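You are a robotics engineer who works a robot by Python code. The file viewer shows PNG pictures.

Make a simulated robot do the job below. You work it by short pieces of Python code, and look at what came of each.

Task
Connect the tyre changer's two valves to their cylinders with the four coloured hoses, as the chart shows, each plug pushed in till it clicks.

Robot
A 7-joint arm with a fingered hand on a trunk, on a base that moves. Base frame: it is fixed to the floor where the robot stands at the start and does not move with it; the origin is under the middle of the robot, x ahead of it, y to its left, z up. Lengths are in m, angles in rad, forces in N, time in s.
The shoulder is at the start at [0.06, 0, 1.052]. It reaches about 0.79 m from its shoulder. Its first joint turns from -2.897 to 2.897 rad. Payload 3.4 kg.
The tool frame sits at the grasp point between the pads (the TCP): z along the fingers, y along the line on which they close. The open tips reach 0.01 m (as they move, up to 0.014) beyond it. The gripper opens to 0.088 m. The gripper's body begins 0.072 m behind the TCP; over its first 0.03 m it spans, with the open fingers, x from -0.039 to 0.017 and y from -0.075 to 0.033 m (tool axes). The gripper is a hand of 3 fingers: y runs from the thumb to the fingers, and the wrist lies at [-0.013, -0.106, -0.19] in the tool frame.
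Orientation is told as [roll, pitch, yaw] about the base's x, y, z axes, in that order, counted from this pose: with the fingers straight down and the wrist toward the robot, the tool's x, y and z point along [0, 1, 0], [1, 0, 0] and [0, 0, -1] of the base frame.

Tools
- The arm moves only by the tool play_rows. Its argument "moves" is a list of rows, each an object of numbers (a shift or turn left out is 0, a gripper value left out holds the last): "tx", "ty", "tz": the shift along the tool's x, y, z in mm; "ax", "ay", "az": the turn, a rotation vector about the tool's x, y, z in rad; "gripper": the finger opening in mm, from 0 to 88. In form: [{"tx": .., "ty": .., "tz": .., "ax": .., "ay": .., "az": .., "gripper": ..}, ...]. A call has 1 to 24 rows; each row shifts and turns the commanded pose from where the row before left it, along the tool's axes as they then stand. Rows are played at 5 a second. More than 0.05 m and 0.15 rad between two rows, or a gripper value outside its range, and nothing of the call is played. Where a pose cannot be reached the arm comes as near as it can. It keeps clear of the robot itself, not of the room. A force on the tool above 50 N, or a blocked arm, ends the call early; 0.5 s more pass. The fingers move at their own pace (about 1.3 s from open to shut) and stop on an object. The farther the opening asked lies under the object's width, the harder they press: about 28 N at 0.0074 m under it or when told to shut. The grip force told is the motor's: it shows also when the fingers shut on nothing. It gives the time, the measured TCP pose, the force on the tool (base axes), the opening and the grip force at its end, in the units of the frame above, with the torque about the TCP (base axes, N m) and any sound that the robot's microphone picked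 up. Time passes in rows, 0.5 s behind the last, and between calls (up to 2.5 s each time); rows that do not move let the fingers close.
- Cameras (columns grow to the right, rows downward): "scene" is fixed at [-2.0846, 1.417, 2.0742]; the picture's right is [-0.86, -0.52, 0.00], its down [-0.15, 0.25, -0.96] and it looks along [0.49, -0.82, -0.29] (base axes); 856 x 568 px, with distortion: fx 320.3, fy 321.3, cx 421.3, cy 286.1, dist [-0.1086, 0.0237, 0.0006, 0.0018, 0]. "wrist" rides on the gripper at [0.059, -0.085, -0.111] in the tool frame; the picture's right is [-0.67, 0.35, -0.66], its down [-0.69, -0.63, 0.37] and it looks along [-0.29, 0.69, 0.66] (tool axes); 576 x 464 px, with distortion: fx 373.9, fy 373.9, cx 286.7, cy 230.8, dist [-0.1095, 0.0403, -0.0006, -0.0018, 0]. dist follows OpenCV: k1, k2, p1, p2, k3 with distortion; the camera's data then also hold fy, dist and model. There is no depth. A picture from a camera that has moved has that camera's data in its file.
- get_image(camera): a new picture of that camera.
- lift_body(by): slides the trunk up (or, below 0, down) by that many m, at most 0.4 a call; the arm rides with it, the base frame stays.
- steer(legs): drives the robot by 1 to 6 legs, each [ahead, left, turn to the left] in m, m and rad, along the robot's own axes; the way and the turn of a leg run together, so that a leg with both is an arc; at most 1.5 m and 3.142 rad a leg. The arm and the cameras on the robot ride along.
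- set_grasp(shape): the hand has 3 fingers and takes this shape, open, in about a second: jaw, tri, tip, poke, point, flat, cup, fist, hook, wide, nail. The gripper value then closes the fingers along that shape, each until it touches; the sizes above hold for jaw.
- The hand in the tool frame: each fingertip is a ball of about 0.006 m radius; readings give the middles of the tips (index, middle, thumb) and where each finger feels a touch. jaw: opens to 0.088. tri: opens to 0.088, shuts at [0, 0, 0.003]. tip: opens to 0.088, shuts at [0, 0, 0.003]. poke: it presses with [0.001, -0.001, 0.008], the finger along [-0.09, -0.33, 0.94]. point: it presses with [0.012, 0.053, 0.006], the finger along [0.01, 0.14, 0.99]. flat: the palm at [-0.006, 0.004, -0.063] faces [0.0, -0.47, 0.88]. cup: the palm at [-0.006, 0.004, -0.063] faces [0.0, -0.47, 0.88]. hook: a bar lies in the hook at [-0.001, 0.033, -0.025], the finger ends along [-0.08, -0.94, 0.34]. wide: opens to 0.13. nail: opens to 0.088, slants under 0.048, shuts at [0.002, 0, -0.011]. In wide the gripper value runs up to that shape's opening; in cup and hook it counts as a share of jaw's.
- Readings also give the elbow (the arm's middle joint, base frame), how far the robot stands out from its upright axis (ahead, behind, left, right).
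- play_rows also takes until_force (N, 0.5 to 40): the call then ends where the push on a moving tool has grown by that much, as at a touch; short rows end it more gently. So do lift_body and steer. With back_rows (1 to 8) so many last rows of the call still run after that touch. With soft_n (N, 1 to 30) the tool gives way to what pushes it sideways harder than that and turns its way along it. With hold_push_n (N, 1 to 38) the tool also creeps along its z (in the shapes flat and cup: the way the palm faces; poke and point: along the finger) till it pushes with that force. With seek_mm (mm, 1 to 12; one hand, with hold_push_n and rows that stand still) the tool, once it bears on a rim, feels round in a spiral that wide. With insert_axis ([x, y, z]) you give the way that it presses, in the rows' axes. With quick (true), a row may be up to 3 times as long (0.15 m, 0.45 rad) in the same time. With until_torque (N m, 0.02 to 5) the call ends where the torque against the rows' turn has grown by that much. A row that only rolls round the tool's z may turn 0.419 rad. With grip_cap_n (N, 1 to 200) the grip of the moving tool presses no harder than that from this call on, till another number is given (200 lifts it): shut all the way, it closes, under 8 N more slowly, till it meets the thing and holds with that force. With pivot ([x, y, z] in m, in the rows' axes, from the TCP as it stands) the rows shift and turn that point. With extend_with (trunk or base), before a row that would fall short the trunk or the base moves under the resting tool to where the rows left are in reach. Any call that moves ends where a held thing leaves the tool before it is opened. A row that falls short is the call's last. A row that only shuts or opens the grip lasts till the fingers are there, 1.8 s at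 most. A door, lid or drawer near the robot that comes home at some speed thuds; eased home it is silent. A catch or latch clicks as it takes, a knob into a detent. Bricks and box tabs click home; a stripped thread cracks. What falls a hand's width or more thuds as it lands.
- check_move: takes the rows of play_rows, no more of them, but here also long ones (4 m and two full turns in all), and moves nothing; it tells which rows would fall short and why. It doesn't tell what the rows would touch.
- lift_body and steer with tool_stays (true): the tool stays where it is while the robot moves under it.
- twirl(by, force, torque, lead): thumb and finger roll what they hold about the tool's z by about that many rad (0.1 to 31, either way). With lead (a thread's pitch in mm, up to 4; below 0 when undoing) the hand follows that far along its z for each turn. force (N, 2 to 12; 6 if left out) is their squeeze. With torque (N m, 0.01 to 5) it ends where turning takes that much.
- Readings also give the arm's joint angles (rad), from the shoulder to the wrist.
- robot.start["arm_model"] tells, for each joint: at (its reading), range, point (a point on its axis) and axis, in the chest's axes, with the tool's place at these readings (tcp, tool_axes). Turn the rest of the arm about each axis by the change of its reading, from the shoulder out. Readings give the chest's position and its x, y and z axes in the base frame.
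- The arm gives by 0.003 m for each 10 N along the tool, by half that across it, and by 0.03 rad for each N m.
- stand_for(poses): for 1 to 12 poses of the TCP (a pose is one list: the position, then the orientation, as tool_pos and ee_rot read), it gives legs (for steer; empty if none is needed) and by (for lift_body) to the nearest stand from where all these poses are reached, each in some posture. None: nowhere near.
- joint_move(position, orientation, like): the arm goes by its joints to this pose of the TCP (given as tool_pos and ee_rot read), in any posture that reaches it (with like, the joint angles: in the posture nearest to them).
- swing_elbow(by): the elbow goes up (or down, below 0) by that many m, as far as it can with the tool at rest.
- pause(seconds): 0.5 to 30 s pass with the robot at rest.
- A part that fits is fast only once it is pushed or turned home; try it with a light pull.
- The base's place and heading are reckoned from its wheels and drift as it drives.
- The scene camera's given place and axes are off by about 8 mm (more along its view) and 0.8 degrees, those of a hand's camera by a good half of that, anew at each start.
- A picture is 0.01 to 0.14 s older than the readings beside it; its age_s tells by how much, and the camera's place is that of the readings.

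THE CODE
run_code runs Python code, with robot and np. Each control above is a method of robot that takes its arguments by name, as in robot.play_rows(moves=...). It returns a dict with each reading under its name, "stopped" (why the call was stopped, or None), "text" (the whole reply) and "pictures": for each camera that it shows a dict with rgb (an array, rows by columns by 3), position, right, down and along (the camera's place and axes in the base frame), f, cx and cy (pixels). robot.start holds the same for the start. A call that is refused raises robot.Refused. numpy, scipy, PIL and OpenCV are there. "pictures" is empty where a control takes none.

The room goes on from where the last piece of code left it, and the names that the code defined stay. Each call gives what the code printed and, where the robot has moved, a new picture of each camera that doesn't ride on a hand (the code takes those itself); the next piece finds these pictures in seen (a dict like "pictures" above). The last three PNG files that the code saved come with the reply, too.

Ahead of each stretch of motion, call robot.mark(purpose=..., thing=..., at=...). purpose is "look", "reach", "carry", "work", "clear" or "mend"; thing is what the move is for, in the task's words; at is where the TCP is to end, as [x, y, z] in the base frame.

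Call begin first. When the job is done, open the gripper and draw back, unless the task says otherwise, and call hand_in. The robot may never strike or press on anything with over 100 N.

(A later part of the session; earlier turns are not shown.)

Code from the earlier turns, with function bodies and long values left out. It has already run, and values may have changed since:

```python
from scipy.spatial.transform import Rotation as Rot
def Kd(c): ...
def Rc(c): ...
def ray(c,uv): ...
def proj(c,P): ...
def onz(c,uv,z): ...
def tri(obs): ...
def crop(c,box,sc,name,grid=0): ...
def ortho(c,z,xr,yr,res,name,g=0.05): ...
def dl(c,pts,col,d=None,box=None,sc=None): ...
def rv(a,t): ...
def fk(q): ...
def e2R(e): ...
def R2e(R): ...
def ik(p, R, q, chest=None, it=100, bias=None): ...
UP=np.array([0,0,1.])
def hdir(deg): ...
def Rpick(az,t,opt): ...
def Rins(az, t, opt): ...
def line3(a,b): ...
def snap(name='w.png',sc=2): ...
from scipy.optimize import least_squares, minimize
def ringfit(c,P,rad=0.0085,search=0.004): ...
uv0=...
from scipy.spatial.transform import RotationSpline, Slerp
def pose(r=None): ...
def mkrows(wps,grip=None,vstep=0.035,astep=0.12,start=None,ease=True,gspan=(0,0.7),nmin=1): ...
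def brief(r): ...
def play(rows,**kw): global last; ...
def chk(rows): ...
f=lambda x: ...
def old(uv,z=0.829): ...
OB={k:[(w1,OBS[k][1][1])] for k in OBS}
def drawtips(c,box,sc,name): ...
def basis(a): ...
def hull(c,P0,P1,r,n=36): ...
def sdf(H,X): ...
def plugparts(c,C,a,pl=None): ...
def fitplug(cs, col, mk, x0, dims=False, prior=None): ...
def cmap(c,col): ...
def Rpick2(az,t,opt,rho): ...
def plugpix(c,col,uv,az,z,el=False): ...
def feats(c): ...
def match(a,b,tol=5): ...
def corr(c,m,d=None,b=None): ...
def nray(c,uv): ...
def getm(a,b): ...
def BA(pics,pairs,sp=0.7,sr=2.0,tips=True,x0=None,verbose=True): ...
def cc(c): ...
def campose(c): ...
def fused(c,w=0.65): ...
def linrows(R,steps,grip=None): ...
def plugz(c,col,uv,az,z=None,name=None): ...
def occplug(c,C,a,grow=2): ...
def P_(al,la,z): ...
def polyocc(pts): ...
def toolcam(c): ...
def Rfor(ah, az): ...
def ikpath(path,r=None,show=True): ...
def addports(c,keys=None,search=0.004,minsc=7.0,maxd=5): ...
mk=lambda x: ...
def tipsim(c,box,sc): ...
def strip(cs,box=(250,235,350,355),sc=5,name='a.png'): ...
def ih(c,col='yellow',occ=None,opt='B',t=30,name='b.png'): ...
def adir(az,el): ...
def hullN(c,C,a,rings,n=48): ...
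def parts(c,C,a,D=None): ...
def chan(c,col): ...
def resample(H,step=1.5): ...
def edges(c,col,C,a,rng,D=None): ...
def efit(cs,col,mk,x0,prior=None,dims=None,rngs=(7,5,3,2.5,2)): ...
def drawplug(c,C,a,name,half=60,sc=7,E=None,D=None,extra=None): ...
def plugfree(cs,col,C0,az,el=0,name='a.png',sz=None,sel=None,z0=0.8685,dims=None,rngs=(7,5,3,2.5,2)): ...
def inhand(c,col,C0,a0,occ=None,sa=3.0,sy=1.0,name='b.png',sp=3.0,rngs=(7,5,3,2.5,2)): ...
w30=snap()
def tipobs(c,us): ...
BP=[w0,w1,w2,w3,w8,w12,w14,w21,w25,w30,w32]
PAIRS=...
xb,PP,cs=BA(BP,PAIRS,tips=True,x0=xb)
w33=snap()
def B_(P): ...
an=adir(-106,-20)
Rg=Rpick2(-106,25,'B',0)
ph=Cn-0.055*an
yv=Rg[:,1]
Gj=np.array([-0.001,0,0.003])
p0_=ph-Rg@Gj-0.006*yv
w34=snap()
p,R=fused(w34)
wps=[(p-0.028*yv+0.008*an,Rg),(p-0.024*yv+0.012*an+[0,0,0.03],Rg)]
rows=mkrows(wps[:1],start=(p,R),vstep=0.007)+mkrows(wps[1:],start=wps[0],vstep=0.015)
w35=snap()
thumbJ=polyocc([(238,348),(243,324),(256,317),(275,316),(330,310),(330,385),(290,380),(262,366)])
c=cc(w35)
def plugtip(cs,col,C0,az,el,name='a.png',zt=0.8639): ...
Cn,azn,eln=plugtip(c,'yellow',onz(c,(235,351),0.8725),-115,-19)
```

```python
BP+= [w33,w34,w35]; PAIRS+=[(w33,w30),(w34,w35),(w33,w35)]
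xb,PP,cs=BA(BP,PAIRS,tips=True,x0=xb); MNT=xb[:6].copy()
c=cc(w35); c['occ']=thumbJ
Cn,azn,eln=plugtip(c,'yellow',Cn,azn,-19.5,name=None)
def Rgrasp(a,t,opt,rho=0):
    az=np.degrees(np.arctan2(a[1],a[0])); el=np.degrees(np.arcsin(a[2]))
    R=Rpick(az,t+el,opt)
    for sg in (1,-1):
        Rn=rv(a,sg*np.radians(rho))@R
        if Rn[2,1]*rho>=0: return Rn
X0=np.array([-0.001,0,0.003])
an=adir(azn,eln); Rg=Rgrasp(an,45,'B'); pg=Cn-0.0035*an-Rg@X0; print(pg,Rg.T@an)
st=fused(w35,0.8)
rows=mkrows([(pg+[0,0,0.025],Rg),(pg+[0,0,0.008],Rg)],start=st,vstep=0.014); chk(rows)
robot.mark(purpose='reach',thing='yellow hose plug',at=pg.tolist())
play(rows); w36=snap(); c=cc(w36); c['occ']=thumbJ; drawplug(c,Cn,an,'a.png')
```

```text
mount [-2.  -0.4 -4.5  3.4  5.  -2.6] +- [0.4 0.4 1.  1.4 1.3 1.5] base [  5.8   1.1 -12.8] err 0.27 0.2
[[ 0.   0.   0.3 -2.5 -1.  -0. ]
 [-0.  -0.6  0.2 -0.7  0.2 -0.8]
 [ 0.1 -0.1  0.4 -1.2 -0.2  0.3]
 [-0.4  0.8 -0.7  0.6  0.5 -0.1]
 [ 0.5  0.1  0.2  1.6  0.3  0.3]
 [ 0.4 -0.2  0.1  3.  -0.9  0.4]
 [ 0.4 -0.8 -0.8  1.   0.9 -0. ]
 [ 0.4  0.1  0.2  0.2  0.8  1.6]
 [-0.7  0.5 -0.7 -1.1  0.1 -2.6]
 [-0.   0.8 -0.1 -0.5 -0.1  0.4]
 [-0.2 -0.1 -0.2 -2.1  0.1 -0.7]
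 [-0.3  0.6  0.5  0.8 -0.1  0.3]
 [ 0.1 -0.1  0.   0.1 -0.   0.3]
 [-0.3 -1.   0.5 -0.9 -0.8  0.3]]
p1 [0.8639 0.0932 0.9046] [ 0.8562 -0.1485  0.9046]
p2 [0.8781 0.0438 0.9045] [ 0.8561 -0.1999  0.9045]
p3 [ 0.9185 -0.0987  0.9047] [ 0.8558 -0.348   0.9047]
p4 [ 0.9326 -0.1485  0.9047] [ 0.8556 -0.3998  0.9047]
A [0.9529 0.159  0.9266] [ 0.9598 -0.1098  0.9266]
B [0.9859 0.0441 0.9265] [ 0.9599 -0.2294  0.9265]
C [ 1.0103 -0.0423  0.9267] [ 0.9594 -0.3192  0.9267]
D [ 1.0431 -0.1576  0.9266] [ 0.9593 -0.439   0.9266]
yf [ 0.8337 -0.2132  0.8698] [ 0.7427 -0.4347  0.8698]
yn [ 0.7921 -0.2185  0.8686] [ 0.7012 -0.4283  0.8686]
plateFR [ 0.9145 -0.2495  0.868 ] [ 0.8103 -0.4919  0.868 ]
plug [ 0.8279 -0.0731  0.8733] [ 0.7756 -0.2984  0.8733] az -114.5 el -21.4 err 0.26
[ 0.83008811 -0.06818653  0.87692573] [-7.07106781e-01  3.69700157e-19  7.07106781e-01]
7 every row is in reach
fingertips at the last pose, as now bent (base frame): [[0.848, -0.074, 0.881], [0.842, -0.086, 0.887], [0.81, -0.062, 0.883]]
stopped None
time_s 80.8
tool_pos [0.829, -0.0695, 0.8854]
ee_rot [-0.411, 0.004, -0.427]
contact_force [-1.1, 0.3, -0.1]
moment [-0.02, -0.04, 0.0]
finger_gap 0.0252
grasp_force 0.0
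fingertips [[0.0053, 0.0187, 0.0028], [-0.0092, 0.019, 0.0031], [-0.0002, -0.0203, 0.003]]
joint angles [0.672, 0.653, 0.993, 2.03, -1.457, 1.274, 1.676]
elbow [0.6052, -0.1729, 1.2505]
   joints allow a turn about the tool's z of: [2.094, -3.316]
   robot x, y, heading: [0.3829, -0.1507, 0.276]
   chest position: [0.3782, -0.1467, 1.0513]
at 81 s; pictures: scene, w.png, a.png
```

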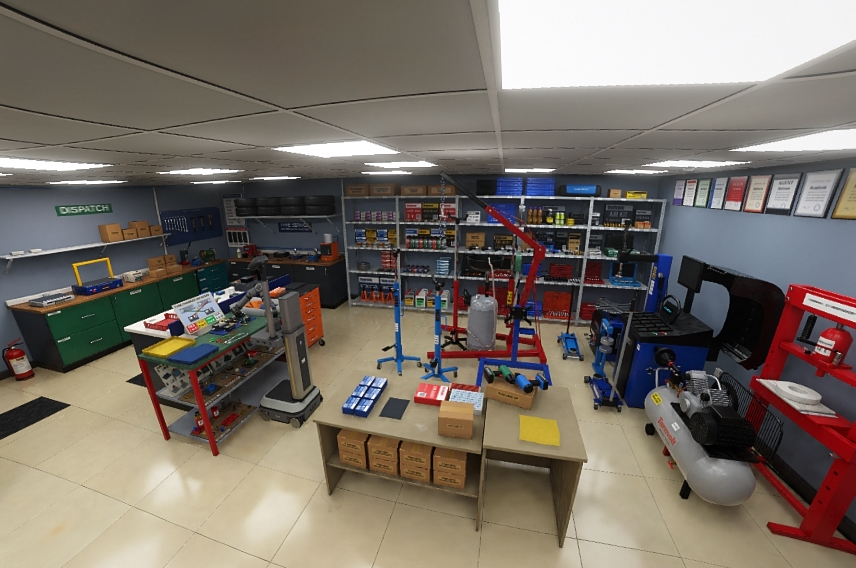

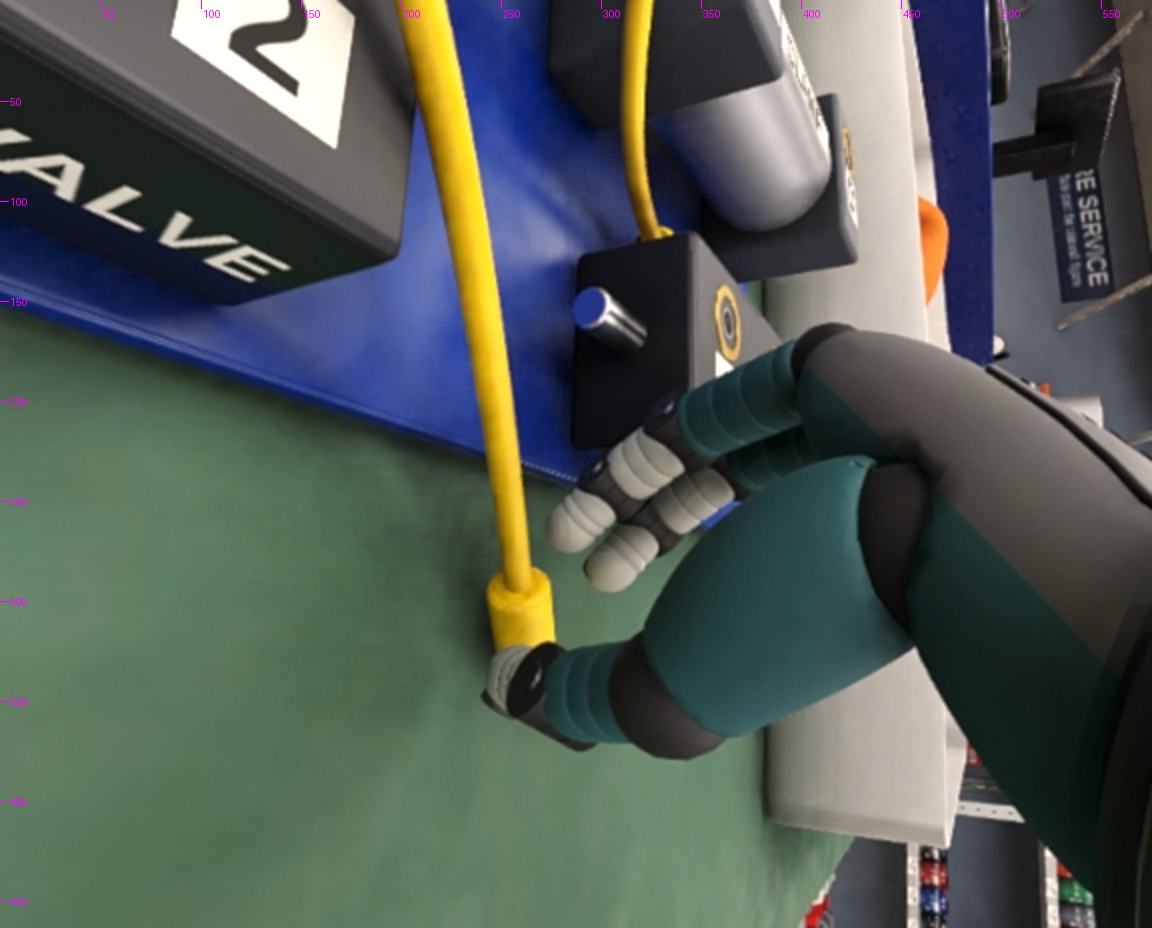

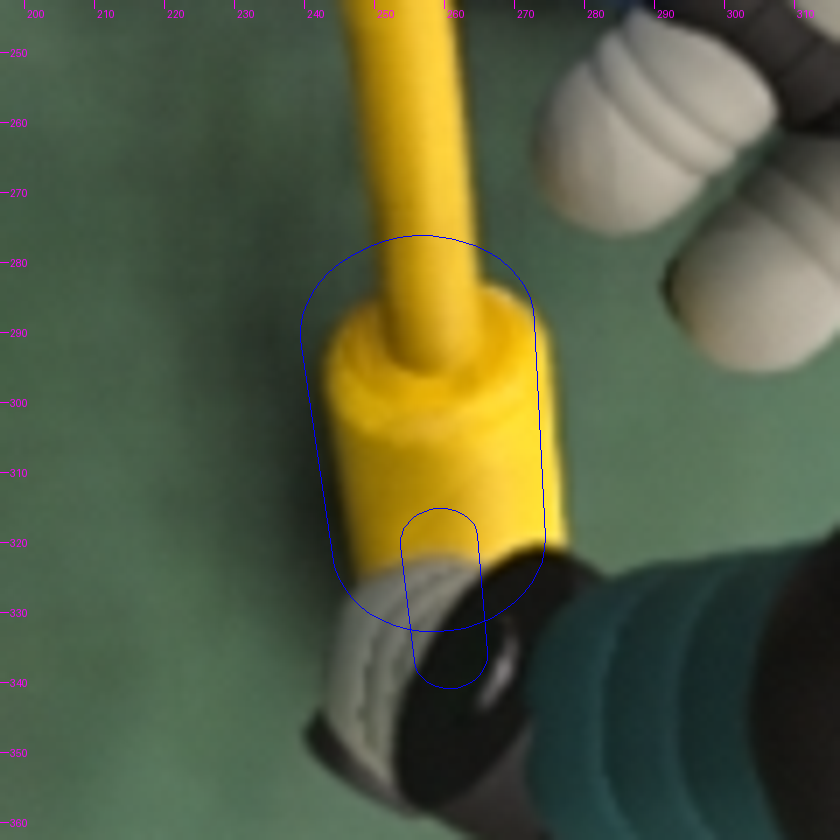

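```python
w37=snap(None); c=cc(w37); c['occ']=thumbJ
Cn2,azn2,eln2=plugtip(c,'yellow',Cn+0.003*an,azn,-20)
print((Cn2-Cn)@an,(Cn2-Cn)@Rg[:,1]); print(campose(w36)[0],campose(w37)[0],pose()[0],pg+[0,0,0.008])
addports(w37,['p3'],maxd=10)
```

```text
plug [ 0.827  -0.0809  0.8705] [ 0.7727 -0.3057  0.8705] az -123.6 el -14.8 err 0.135
0.00794670321368635 0.0024803976333939866
[ 0.82875697 -0.06882     0.88722456] [ 0.82875697 -0.06882     0.88722456] [ 0.829  -0.0695  0.8854] [ 0.83008811 -0.06818653  0.88492573]
p3 [363.7 161.2] [1.1 1.8] 8.94 8.8 True
at 81 s; pictures: a.png
```

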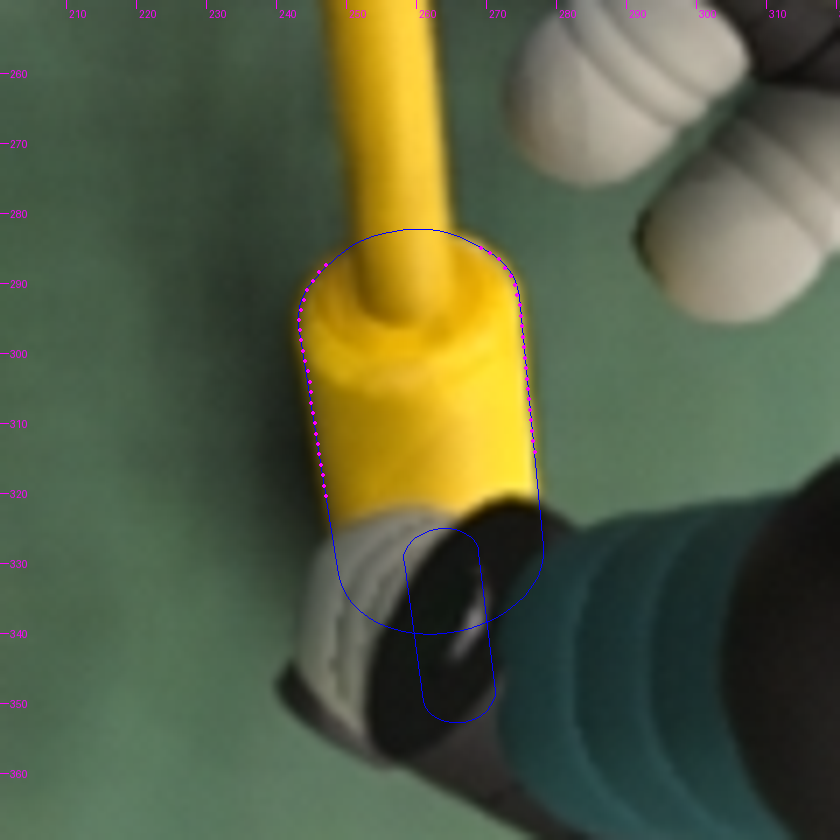

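```python
BP+=[w37]; PAIRS+=[(w35,w37),(w34,w37)]
for c_,k in ((w37,'p3'),): pass
xb,PP,cs=BA(BP,PAIRS,tips=True,x0=xb,verbose=False); MNT=xb[:6].copy(); print(xb[-12:].round(1))
c5=cs[-2]; c7=cs[-1]; c5['occ']=thumbJ; c7['occ']=thumbJ
Cn2,azn2,eln2=plugtip([c5,c7],'yellow',Cn+0.002*an,azn,-20,name=None); a2=adir(azn2,eln2)
line=[Cn2-a2*s for s in np.linspace(0,0.11,12)]
drawplug(c7,Cn2,a2,'a.png',half=150,sc=3,extra=[line]); drawplug(c5,Cn2,a2,'b.png',half=150,sc=3,extra=[line])
```

```text
[-0.9 -1.   1.  -1.9 -0.4 -0.3  0.8  0.4 -0.4  2.  -1.1  0. ]
plug [ 0.8273 -0.077   0.8722] [ 0.774  -0.3021  0.8722] az -114.6 el -19.3 err 0.36
at 81 s; pictures: a.png, b.png
```

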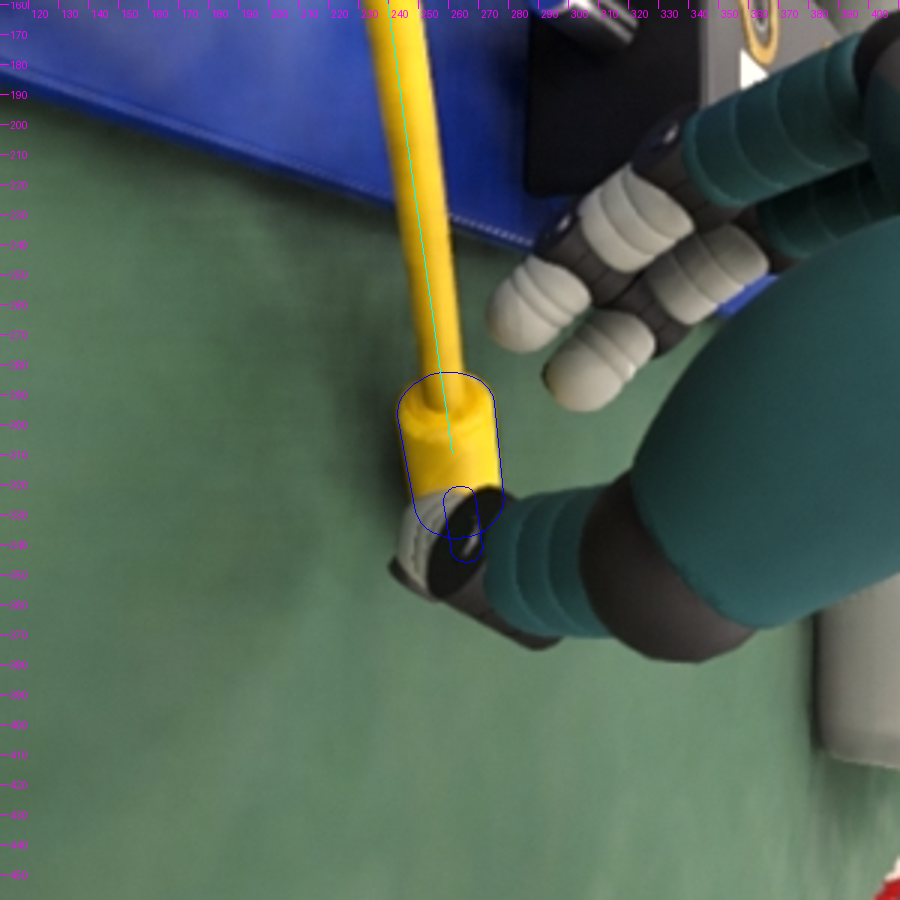

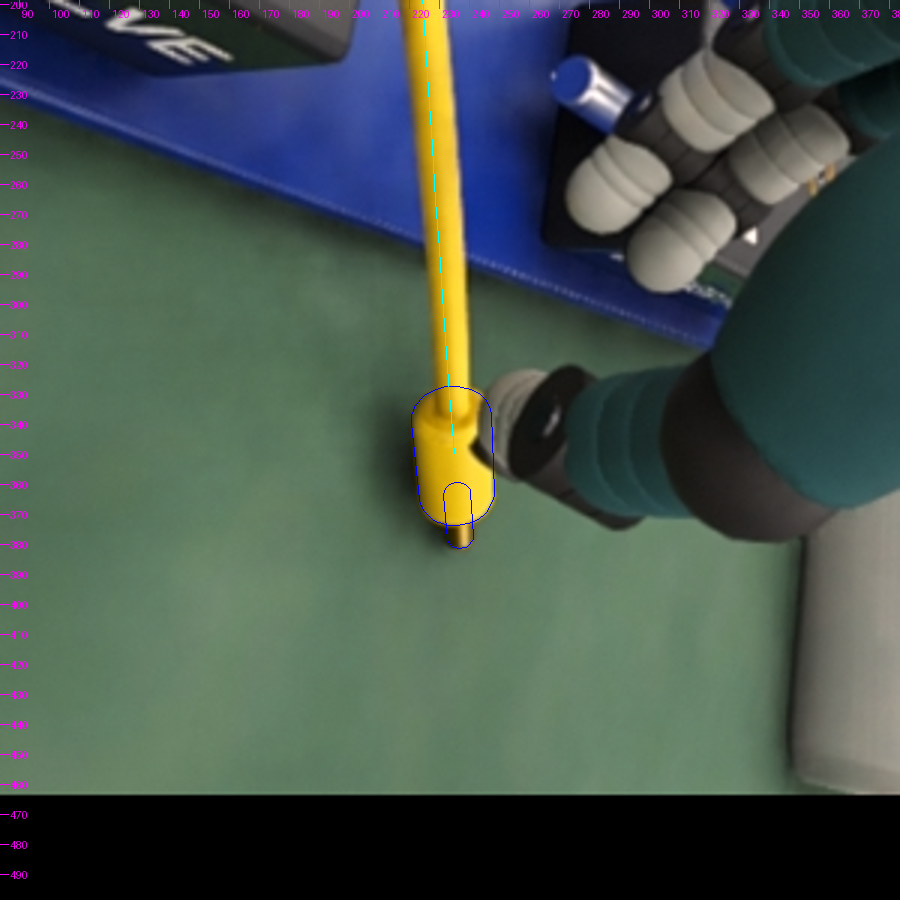

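```python
REG={id(c):k for c,k in zip(BP,cs)}
def toolpose(k):
    t=toolcam(k); R=Rc(k).T@Rc(t); return k['position']-R@t['position'],R
def reg(c,refs=None,ports=None,verbose=True):
    # refine one picture's pose against the ports and earlier registered pictures, with both pose readings as priors
    k0=cc(c)
    if refs is None:
        sc=sorted(REG.values(),key=lambda k:np.linalg.norm(k['position']-k0['position'])+0.25*Rot.from_matrix(Rc(k)@Rc(k0).T).magnitude()); refs=[k for k in sc if k['rgb'] is not c['rgb']][:4]
    ms=[]
    for k in refs:
        m=match(k,k0,tol=4)
        if len(m)>=8: ms.append((k['position'],ray(k,np.array([o[0][1] for o in m])),nray(k0,np.array([o[1][1] for o in m]))))
    po=[(PP[key],u) for key in uv0 for (cq,u) in OB[key] if cq is c]
    pr,Rr=pose(c['r'])
    def res(d):
        k=corr(c,MNT,d); R=np.array([k['right'],k['down'],k['along']]); o=[]
        for pa,A,b in ms:
            B=b@R; t=k['position']-pa
            if np.linalg.norm(t)<0.004: continue
            t=t/np.linalg.norm(t); ca=np.cross(t,A);cb=np.cross(t,B); e=(ca*B).sum(1)/np.sqrt((ca**2).sum(1)+(cb**2).sum(1))*374/0.7
            o.append(np.sign(e)*np.sqrt(2*np.log1p(e*e/2)))
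        for P,u in po: o.append((proj(k,P)-u)/(0.3+0.1/np.linalg.norm(P-k['position'])))
        p,Rt=toolpose(k)
        o.append(d/np.r_[[0.7]*3,[2.0]*3]); o.append((p-pr)/0.9e-3); o.append(Rot.from_matrix(Rt@Rr.T).as_rotvec()/2.5e-3)
        return np.concatenate(o)
    o=least_squares(res,np.zeros(6)); k=corr(c,MNT,o.x); k['kp'],k['de']=feats(k0); REG[id(c)]=k
    if verbose: print('reg',o.x.round(1),[len(m[1]) for m in ms],len(po),'tool',toolpose(k)[0].round(4),'read',pr)
    return k
print(toolpose(c7)[0]); k=reg(w37)
p,R=toolpose(c7); Cn=Cn2; an=a2
Rg=Rgrasp(an,45,'B'); pg=Cn-0.003*an-Rg@X0; print(pg,pg-p)
rows=mkrows([(pg,Rg)],start=(p,R),vstep=0.004,astep=0.05)
play(rows,until_force=3); w38=snap(None); k=reg(w38); k['occ']=thumbJ
drawplug(k,Cn,an,'a.png'); p,R=toolpose(k); print(R.T@(Cn-p),R.T@an)
```

```text
[ 0.82960071 -0.06827289  0.88662484]
reg [ 0.8  0.  -0.7  0.1 -0.6  1.2] [47, 66, 42] 1 tool [ 0.8298 -0.0687  0.8865] read [ 0.829  -0.0695  0.8854]
[ 0.8293635  -0.0724542   0.87541968] [-0.00023721 -0.00418131 -0.01120516]
stopped None
time_s 82.1
tool_pos [0.8303, -0.0748, 0.876]
ee_rot [-0.456, 0.002, -0.428]
contact_force [-1.6, -0.5, 1.2]
moment [-0.03, -0.06, -0.02]
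finger_gap 0.0252
grasp_force 0.0
fingertips [[0.0053, 0.0187, 0.0028], [-0.0092, 0.019, 0.0031], [-0.0002, -0.0203, 0.003]]
joint angles [0.632, 0.689, 0.949, 2.014, -1.482, 1.304, 1.677]
elbow [0.6189, -0.1681, 1.2377]
   touch: [-, [-0.0048, 0.0467, -0.0288], -]
   joints allow a turn about the tool's z of: [2.094, -3.142]
   robot x, y, heading: [0.3829, -0.1507, 0.276]
   chest position: [0.3781, -0.1467, 1.0513]
reg [ 0.3  0.3 -0.3 -0.4  0.6  0.6] [194, 43, 53, 33] 0 tool [ 0.8293 -0.0737  0.8765] read [ 0.8303 -0.0748  0.876 ]
[-0.00156842 -0.00051291  0.00558331] [-7.02619064e-01  1.80590505e-05  7.11566195e-01]
at 82 s; pictures: scene, a.png
```

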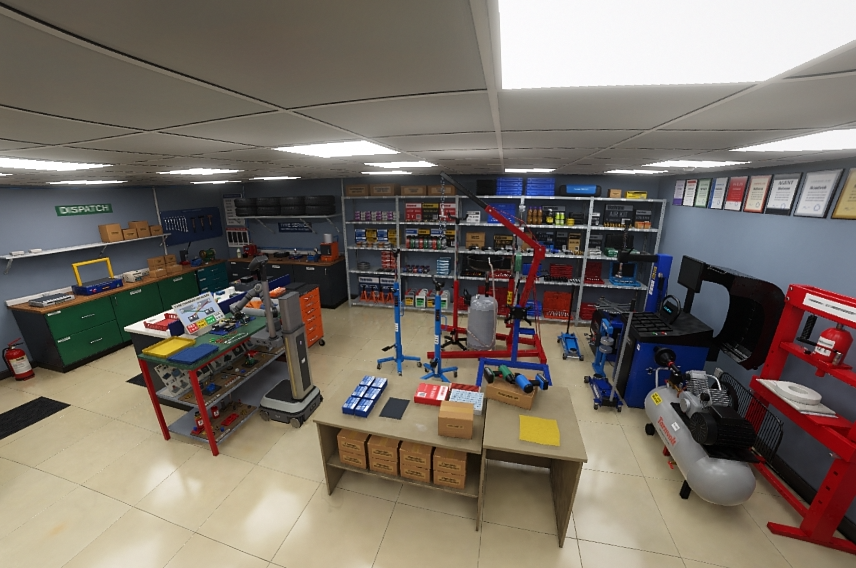

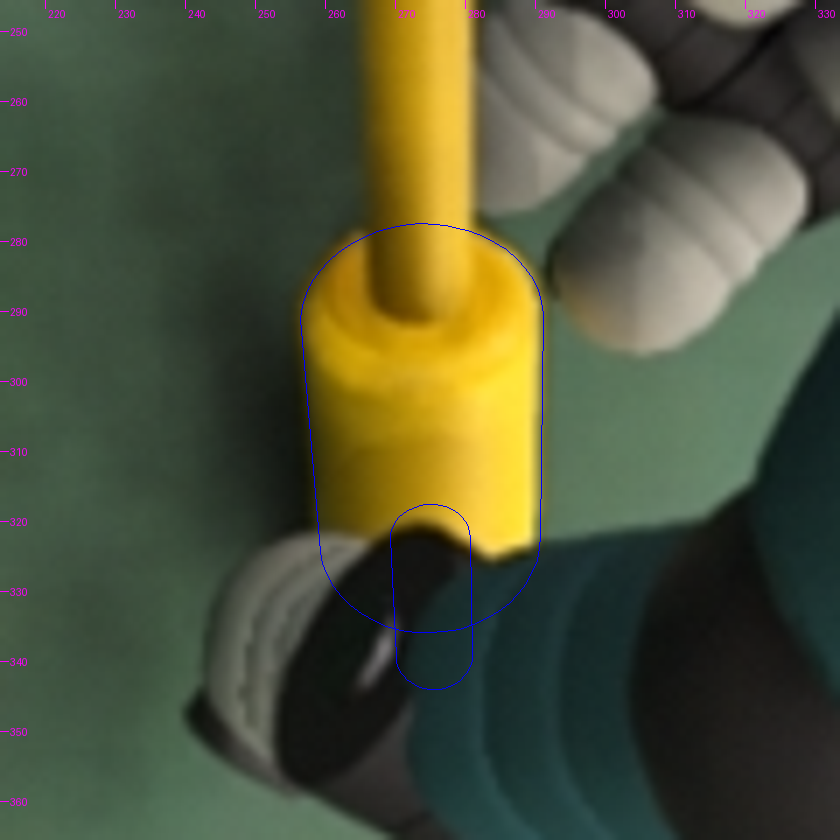

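```python
d=R@np.array([0.0017,-0.0012,0.0006]); print(d)
play(linrows(R,[d],grip=22)+[dict(gripper=0.0)]*3,grip_cap_n=22); w39=snap(None); k=reg(w39)
strip([w38,w39],box=(235,250,335,360),sc=7)
p,R=toolpose(k); print(R.T@(Cn-p))
```

```text
[-0.00056622  0.00164744 -0.0012866 ]
stopped None
time_s 83.7
tool_pos [0.829, -0.0717, 0.8747]
ee_rot [-0.456, 0.001, -0.426]
contact_force [1.7, -0.4, 1.3]
moment [-0.06, -0.02, 0.01]
finger_gap 0.0133
grasp_force 22.4
fingertips [[0.0038, 0.012, 0.0031], [-0.0089, 0.011, 0.0019], [0.0002, -0.007, 0.0002]]
joint angles [0.625, 0.695, 0.948, 2.011, -1.484, 1.307, 1.679]
elbow [0.617, -0.1659, 1.2413]
   mean force: [0.28, -0.16, 0.0]
   touch: [[0.0028, 0.0093, 0.0014], [-0.0072, 0.0081, 0.0038], [-0.0002, -0.0041, 0.0011]]
   joints allow a turn about the tool's z of: [2.094, -3.142]
   robot x, y, heading: [0.3829, -0.1507, 0.276]
   chest position: [0.3782, -0.1467, 1.0513]
reg [-0.3  0.9 -0.2 -0.1 -0.6 -0.5] [99, 165, 45, 58] 0 tool [ 0.8298 -0.0721  0.8751] read [ 0.829  -0.0717  0.8747]
[-0.00366044 -0.00023688  0.00505623]
at 84 s; pictures: scene, a.png
```

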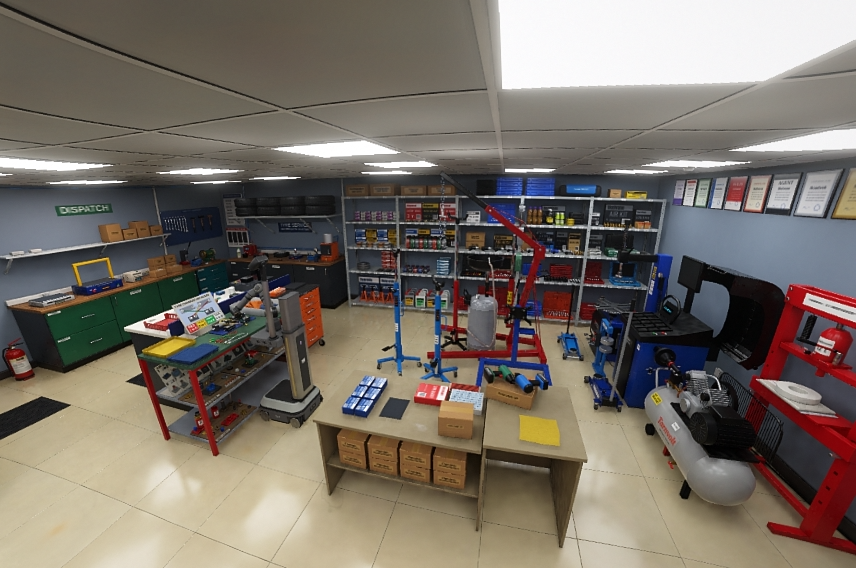

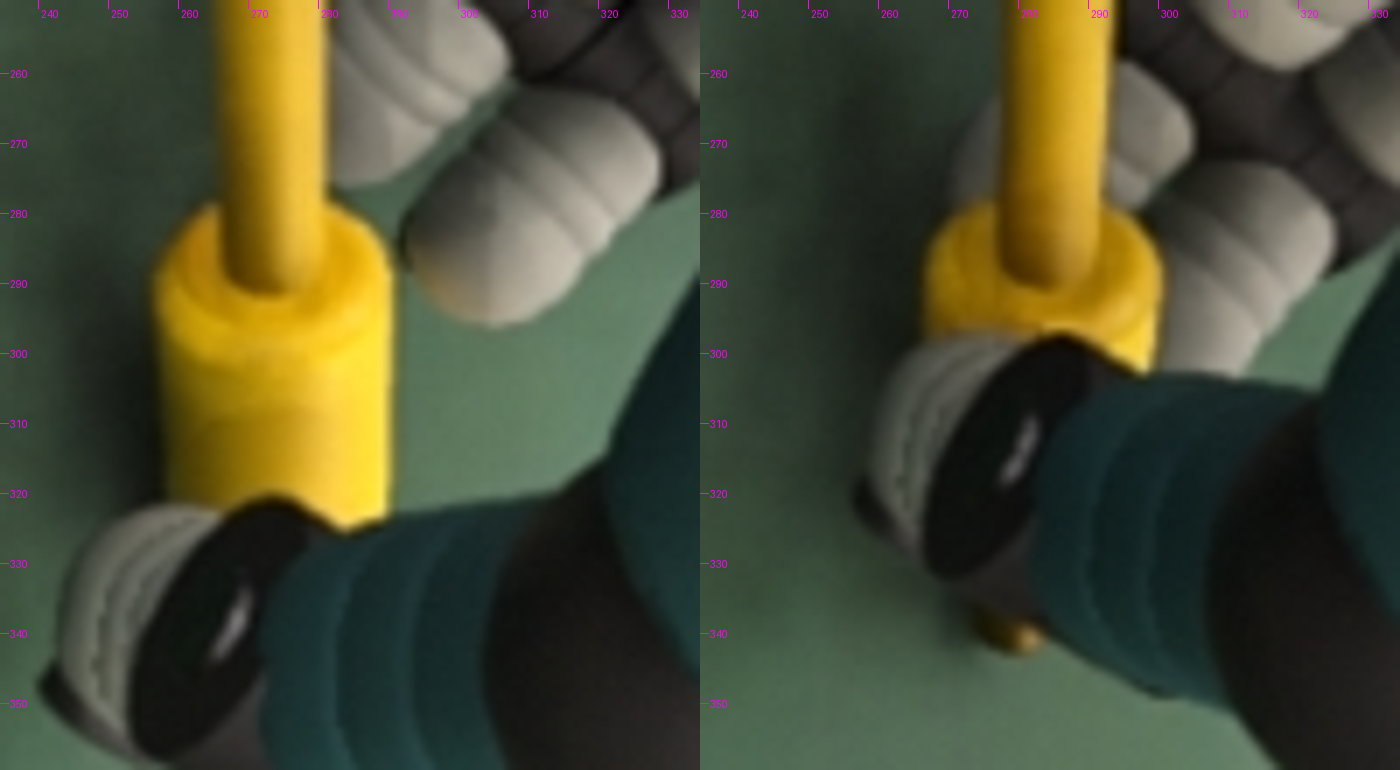

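```python
occB2=polyocc([(255,320),(260,301),(270,295),(287,294),(299,300),(330,300),(330,356),(300,351),(284,340),(270,334),(258,330)])
def ih2(c,col,C0,a0,occ,name='b.png',dy=0.0):
    tc=c['r']['touch'] if 'touch' in c['r'] else None
    tp=np.array(c['r']['fingertips']); y=(tp[2,1]+0.0102+(tp[0,1]+tp[1,1])/2-0.0088)/2
    C0=np.array(C0,float); C0[1]=y+dy
    return inhand(c,col,C0,a0,occ,sa=2.0,sy=0.3,name=name)
Ch,ah=ih2(w39,'yellow',[-0.003,0,0.0045],np.array([-0.69,0,0.72]),occB2)
p,R=toolpose(k)
for az in (-120,-140):
    Ri=Rfor(ah,az+16); tip=Ch+ah*0.026
    pe=PP['p2']+[0,0,0.02]-Ri@tip
    SL=Slerp([0,1],Rot.from_matrix([R,Ri]))
    wps=[(p+[0,0.003,0.03],SL(0.08).as_matrix()),(np.array([0.84,-0.04,0.965]),SL(0.5).as_matrix()),(pe+[-0.005,-0.015,0.02],SL(0.92).as_matrix()),(pe,Ri)]
    chk(mkrows(wps,start=(p,R))); ikpath(mkrows.path[1::2])
```

```text
inhand [ 2.02 -0.02  0.61 -2.   -1.94] 0.266 C [-0.0048  0.0029  0.0055] a [-0.667 -0.035  0.744] lean 48.2 tip [-0.0222  0.002   0.0249]
13 every row is in reach
fingertips at the last pose, as now bent (base frame): [[0.886, 0.047, 0.957], [0.883, 0.037, 0.949], [0.866, 0.046, 0.956]]
[ 0.71  0.47  0.97  2.07 -1.32  1.1   1.61] 0.0 0.0 elbow [ 0.57 -0.16  1.28] wrist [0.75 0.02 1.1 ]
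[ 0.91  0.23  1.06  2.14 -1.11  0.79  1.49] 0.0 0.0 elbow [ 0.52 -0.15  1.3 ] wrist [ 0.74 -0.01  1.13]
[ 1.07  0.05  1.11  2.19 -0.79  0.48  1.28] 0.0 0.0 elbow [ 0.48 -0.13  1.31] wrist [ 0.73 -0.04  1.15]
[ 1.08 -0.01  1.04  2.23 -0.38  0.25  0.96] 0.0 0.0 elbow [ 0.47 -0.12  1.31] wrist [ 0.73 -0.06  1.15]
[1.21 0.08 1.17 2.24 0.01 0.08 0.6 ] 0.0 0.0 elbow [ 0.48 -0.14  1.31] wrist [ 0.73 -0.07  1.14]
[ 1.18  0.3   1.17  2.25 -0.   -0.12  0.57] 0.0 0.0 elbow [ 0.52 -0.18  1.3 ] wrist [ 0.74 -0.07  1.11]
12 every row is in reach
fingertips at the last pose, as now bent (base frame): [[0.886, 0.043, 0.957], [0.88, 0.035, 0.949], [0.867, 0.049, 0.956]]
[ 0.69  0.46  0.96  2.07 -1.32  1.11  1.65] 0.0 0.0 elbow [ 0.57 -0.16  1.28] wrist [0.75 0.02 1.1 ]
[ 0.85  0.22  1.03  2.15 -1.14  0.83  1.64] 0.0 0.0 elbow [ 0.51 -0.15  1.3 ] wrist [ 0.74 -0.    1.13]
[ 0.94  0.04  1.04  2.21 -0.98  0.55  1.66] 0.0 0.0 elbow [ 0.48 -0.12  1.31] wrist [ 0.72 -0.02  1.15]
[ 0.93  0.    1.01  2.25 -1.07  0.35  1.91] 0.0 0.0 elbow [ 0.47 -0.12  1.31] wrist [ 0.71 -0.03  1.14]
[ 0.89  0.08  1.01  2.27 -1.69  0.29  2.65] 0.0 0.0 elbow [ 0.48 -0.13  1.31] wrist [ 0.71 -0.02  1.12]
[ 1.2   1.03  1.55  2.3  -2.23  1.02  2.6 ] 0.0 0.0 elbow [ 0.6  -0.29  1.18] wrist [ 0.71 -0.01  1.09]
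at 84 s; pictures: scene, b.png
```

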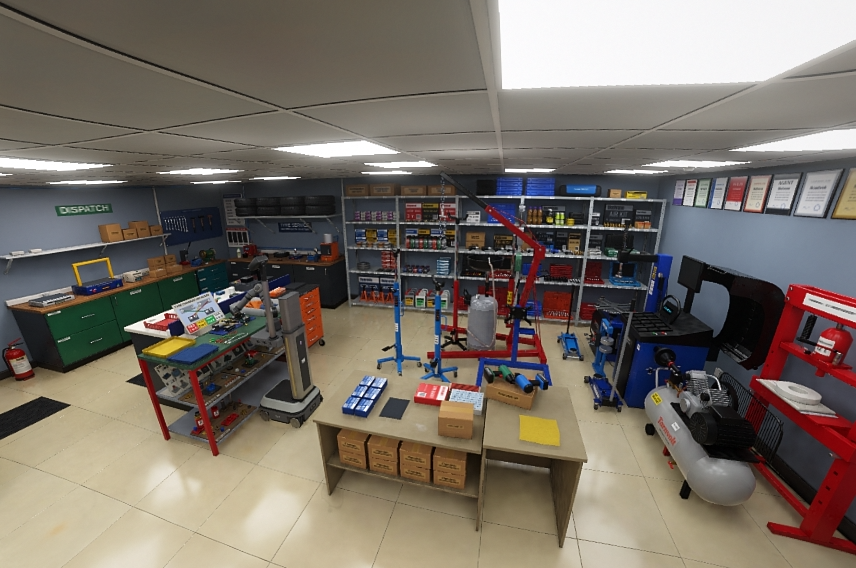

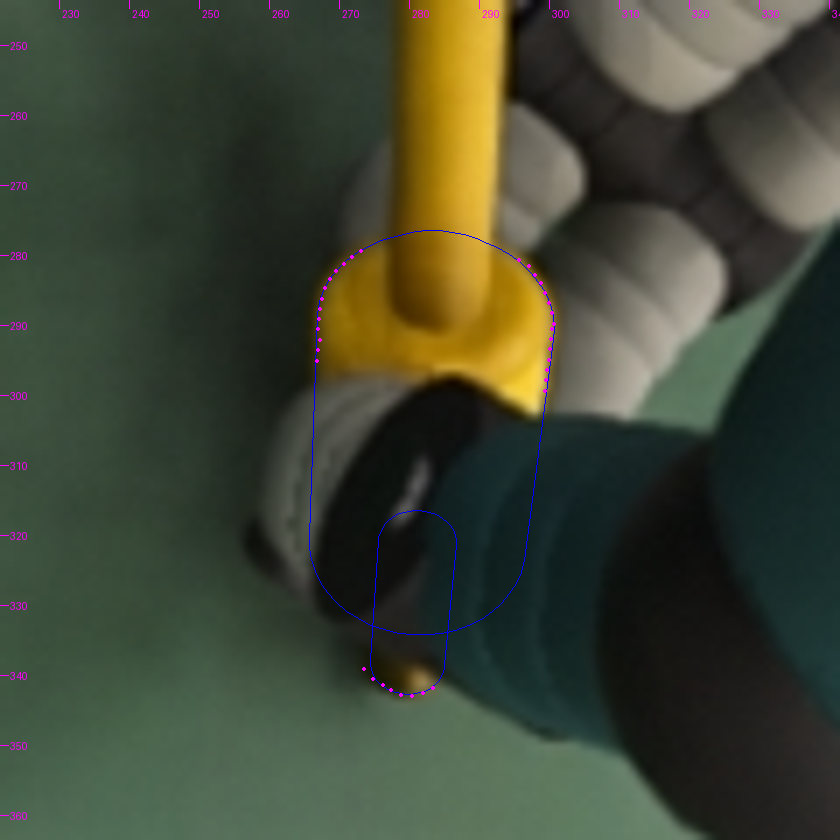

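```python
Ri=Rfor(ah,-122+16); tip=Ch+ah*0.026
pe=PP['p2']+[0,0,0.02]-Ri@tip
SL=Slerp([0,1],Rot.from_matrix([R,Ri]))
wps=[(p+[-0.002,0.003,0.03],SL(0.1).as_matrix()),(np.array([0.842,-0.03,0.96]),SL(0.6).as_matrix())]
rows=mkrows(wps,start=(p,R),vstep=0.014,astep=0.08); chk(rows)
robot.mark(purpose='carry',thing='yellow hose plug to port 2',at=(pe-[0,0,0.02]).tolist())
play(rows); w40=snap(); strip([w39,w40],box=(235,250,335,360),sc=7)
```

```text
12 every row is in reach
fingertips at the last pose, as now bent (base frame): [[0.853, -0.03, 0.956], [0.848, -0.041, 0.954], [0.834, -0.028, 0.958]]
stopped None
time_s 86.6
tool_pos [0.8402, -0.0296, 0.959]
ee_rot [0.257, 0.008, -0.308]
contact_force [0.9, 0.6, -0.9]
moment [-0.02, -0.01, 0.01]
finger_gap 0.0117
grasp_force 21.8
fingertips [[0.0027, 0.0125, 0.0025], [-0.0089, 0.011, 0.0019], [-0.0001, -0.0077, 0.0016]]
joint angles [1.531, 0.356, 1.616, 2.262, -1.279, 0.515, 1.688]
elbow [0.4977, -0.2063, 1.2996]
   touch: [[0.0022, 0.0086, 0.0016], [-0.0077, 0.0077, 0.0039], [0.0012, -0.0042, 0.0011]]
   joints allow a turn about the tool's z of: [2.967, -4.014]
   robot x, y, heading: [0.3829, -0.1507, 0.276]
   chest position: [0.3779, -0.1467, 1.0514]
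at 87 s; pictures: scene, w.png, a.png
```

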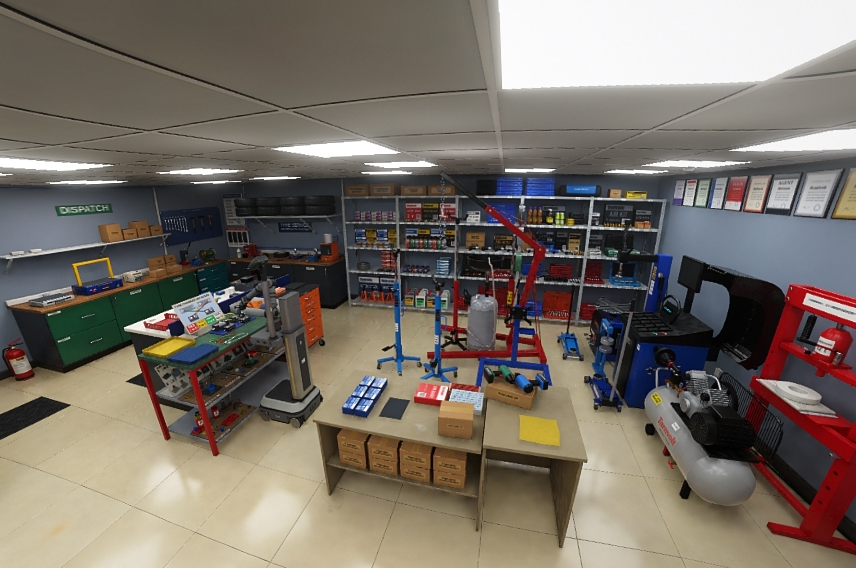

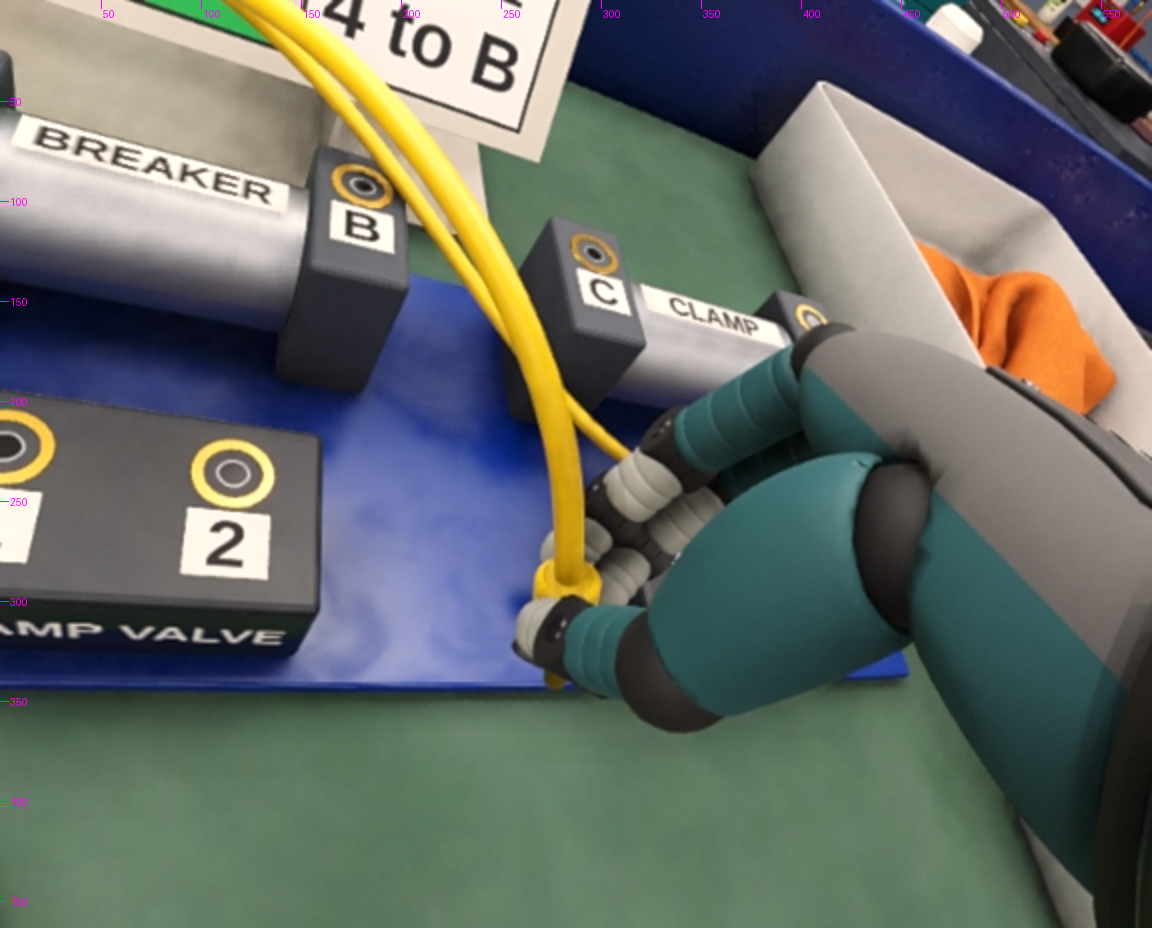

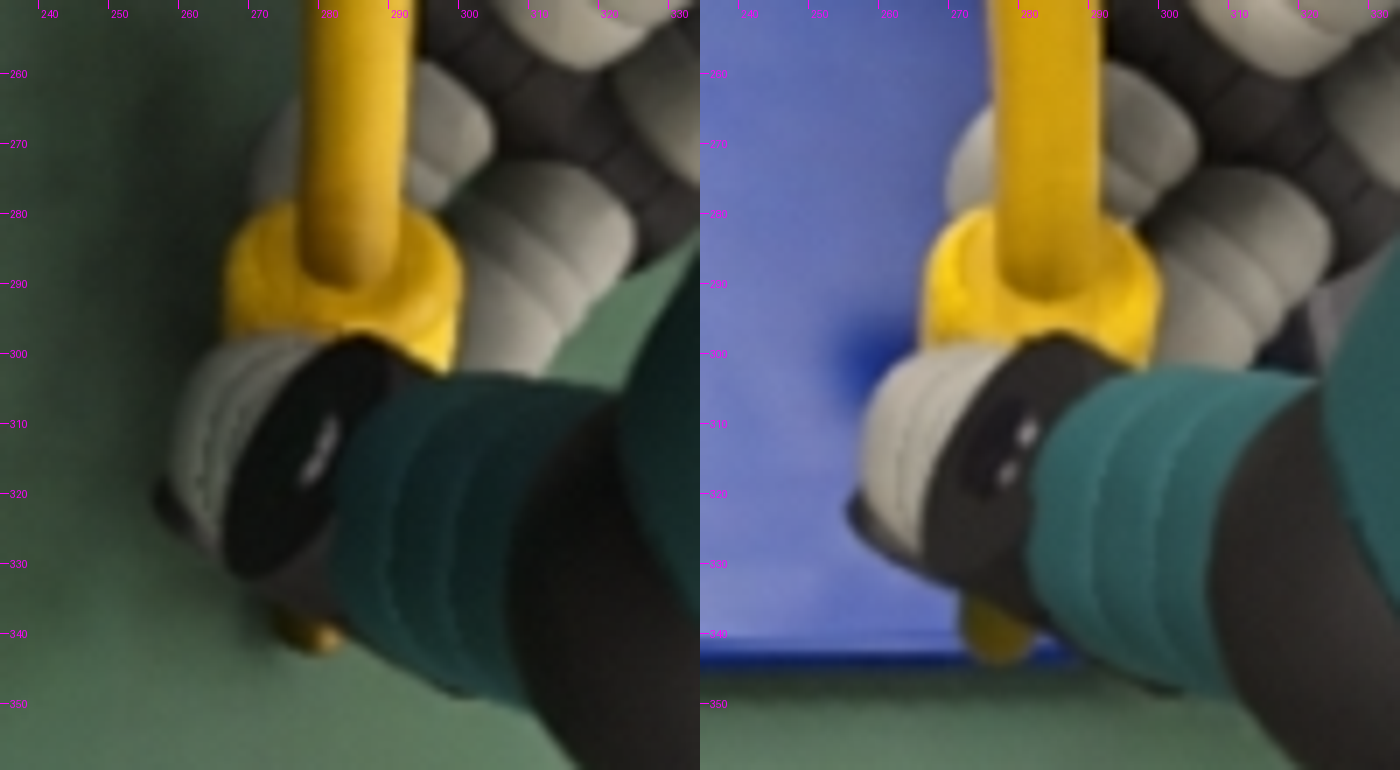

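```python
addports(w40,['p2','C']); k=reg(w40)
Ch,ah=ih2(w40,'yellow',Ch,ah,occB2)
p,R=toolpose(k)
Ri=Rfor(ah,-122+16); tip=Ch+ah*0.026
pe=PP['p2']+[0,0,0.012]-Ri@tip
SL=Slerp([0,1],Rot.from_matrix([R,Ri]))
wps=[(pe+[-0.006,-0.018,0.016],SL(0.85).as_matrix()),(pe,Ri)]
rows=mkrows(wps,start=(p,R),vstep=0.014,astep=0.08); chk(rows)
play(rows); w41=snap(); strip([w40,w41],box=(235,265,335,395),sc=7)
```

```text
p2 [115.9 236. ] [-0.2  0.7] 8.83 10.1 True
C [296.6 126.5] [-0.3  0.8] 8.79 8.9 True
reg [ 0.4 -0.1  0.4  0.4  0.5 -0.1] [48, 9, 35, 12] 2 tool [ 0.841  -0.0301  0.9597] read [ 0.8402 -0.0296  0.959 ]
inhand [ 0.8   0.01 -0.35 -0.9  -1.59] 0.197 C [-0.0051  0.0027  0.0064] a [-0.645 -0.051  0.762] lean 49.7 tip [-0.0219  0.0014  0.0262]
9 every row is in reach
fingertips at the last pose, as now bent (base frame): [[0.886, 0.046, 0.949], [0.884, 0.036, 0.942], [0.866, 0.046, 0.948]]
stopped None
time_s 88.9
tool_pos [0.8741, 0.0431, 0.9498]
ee_rot [0.699, -0.048, -0.217]
contact_force [0.4, 0.5, -0.9]
moment [-0.02, 0.03, -0.04]
finger_gap 0.0117
grasp_force 22.0
fingertips [[0.0027, 0.0125, 0.0025], [-0.0089, 0.011, 0.0019], [-0.0001, -0.0077, 0.0016]]
joint angles [1.302, 0.794, 1.41, 2.262, -2.278, 0.443, 2.506]
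elbow [0.5659, -0.2742, 1.2301]
   touch: [[0.0016, 0.0094, 0.002], [-0.0072, 0.0084, 0.0035], [-0.0007, -0.0043, 0.0016]]
   joints allow a turn about the tool's z of: [3.142, -5.76]
   robot x, y, heading: [0.3829, -0.1507, 0.276]
   chest position: [0.378, -0.1469, 1.0515]
at 89 s; pictures: scene, b.png, w.png, a.png
```

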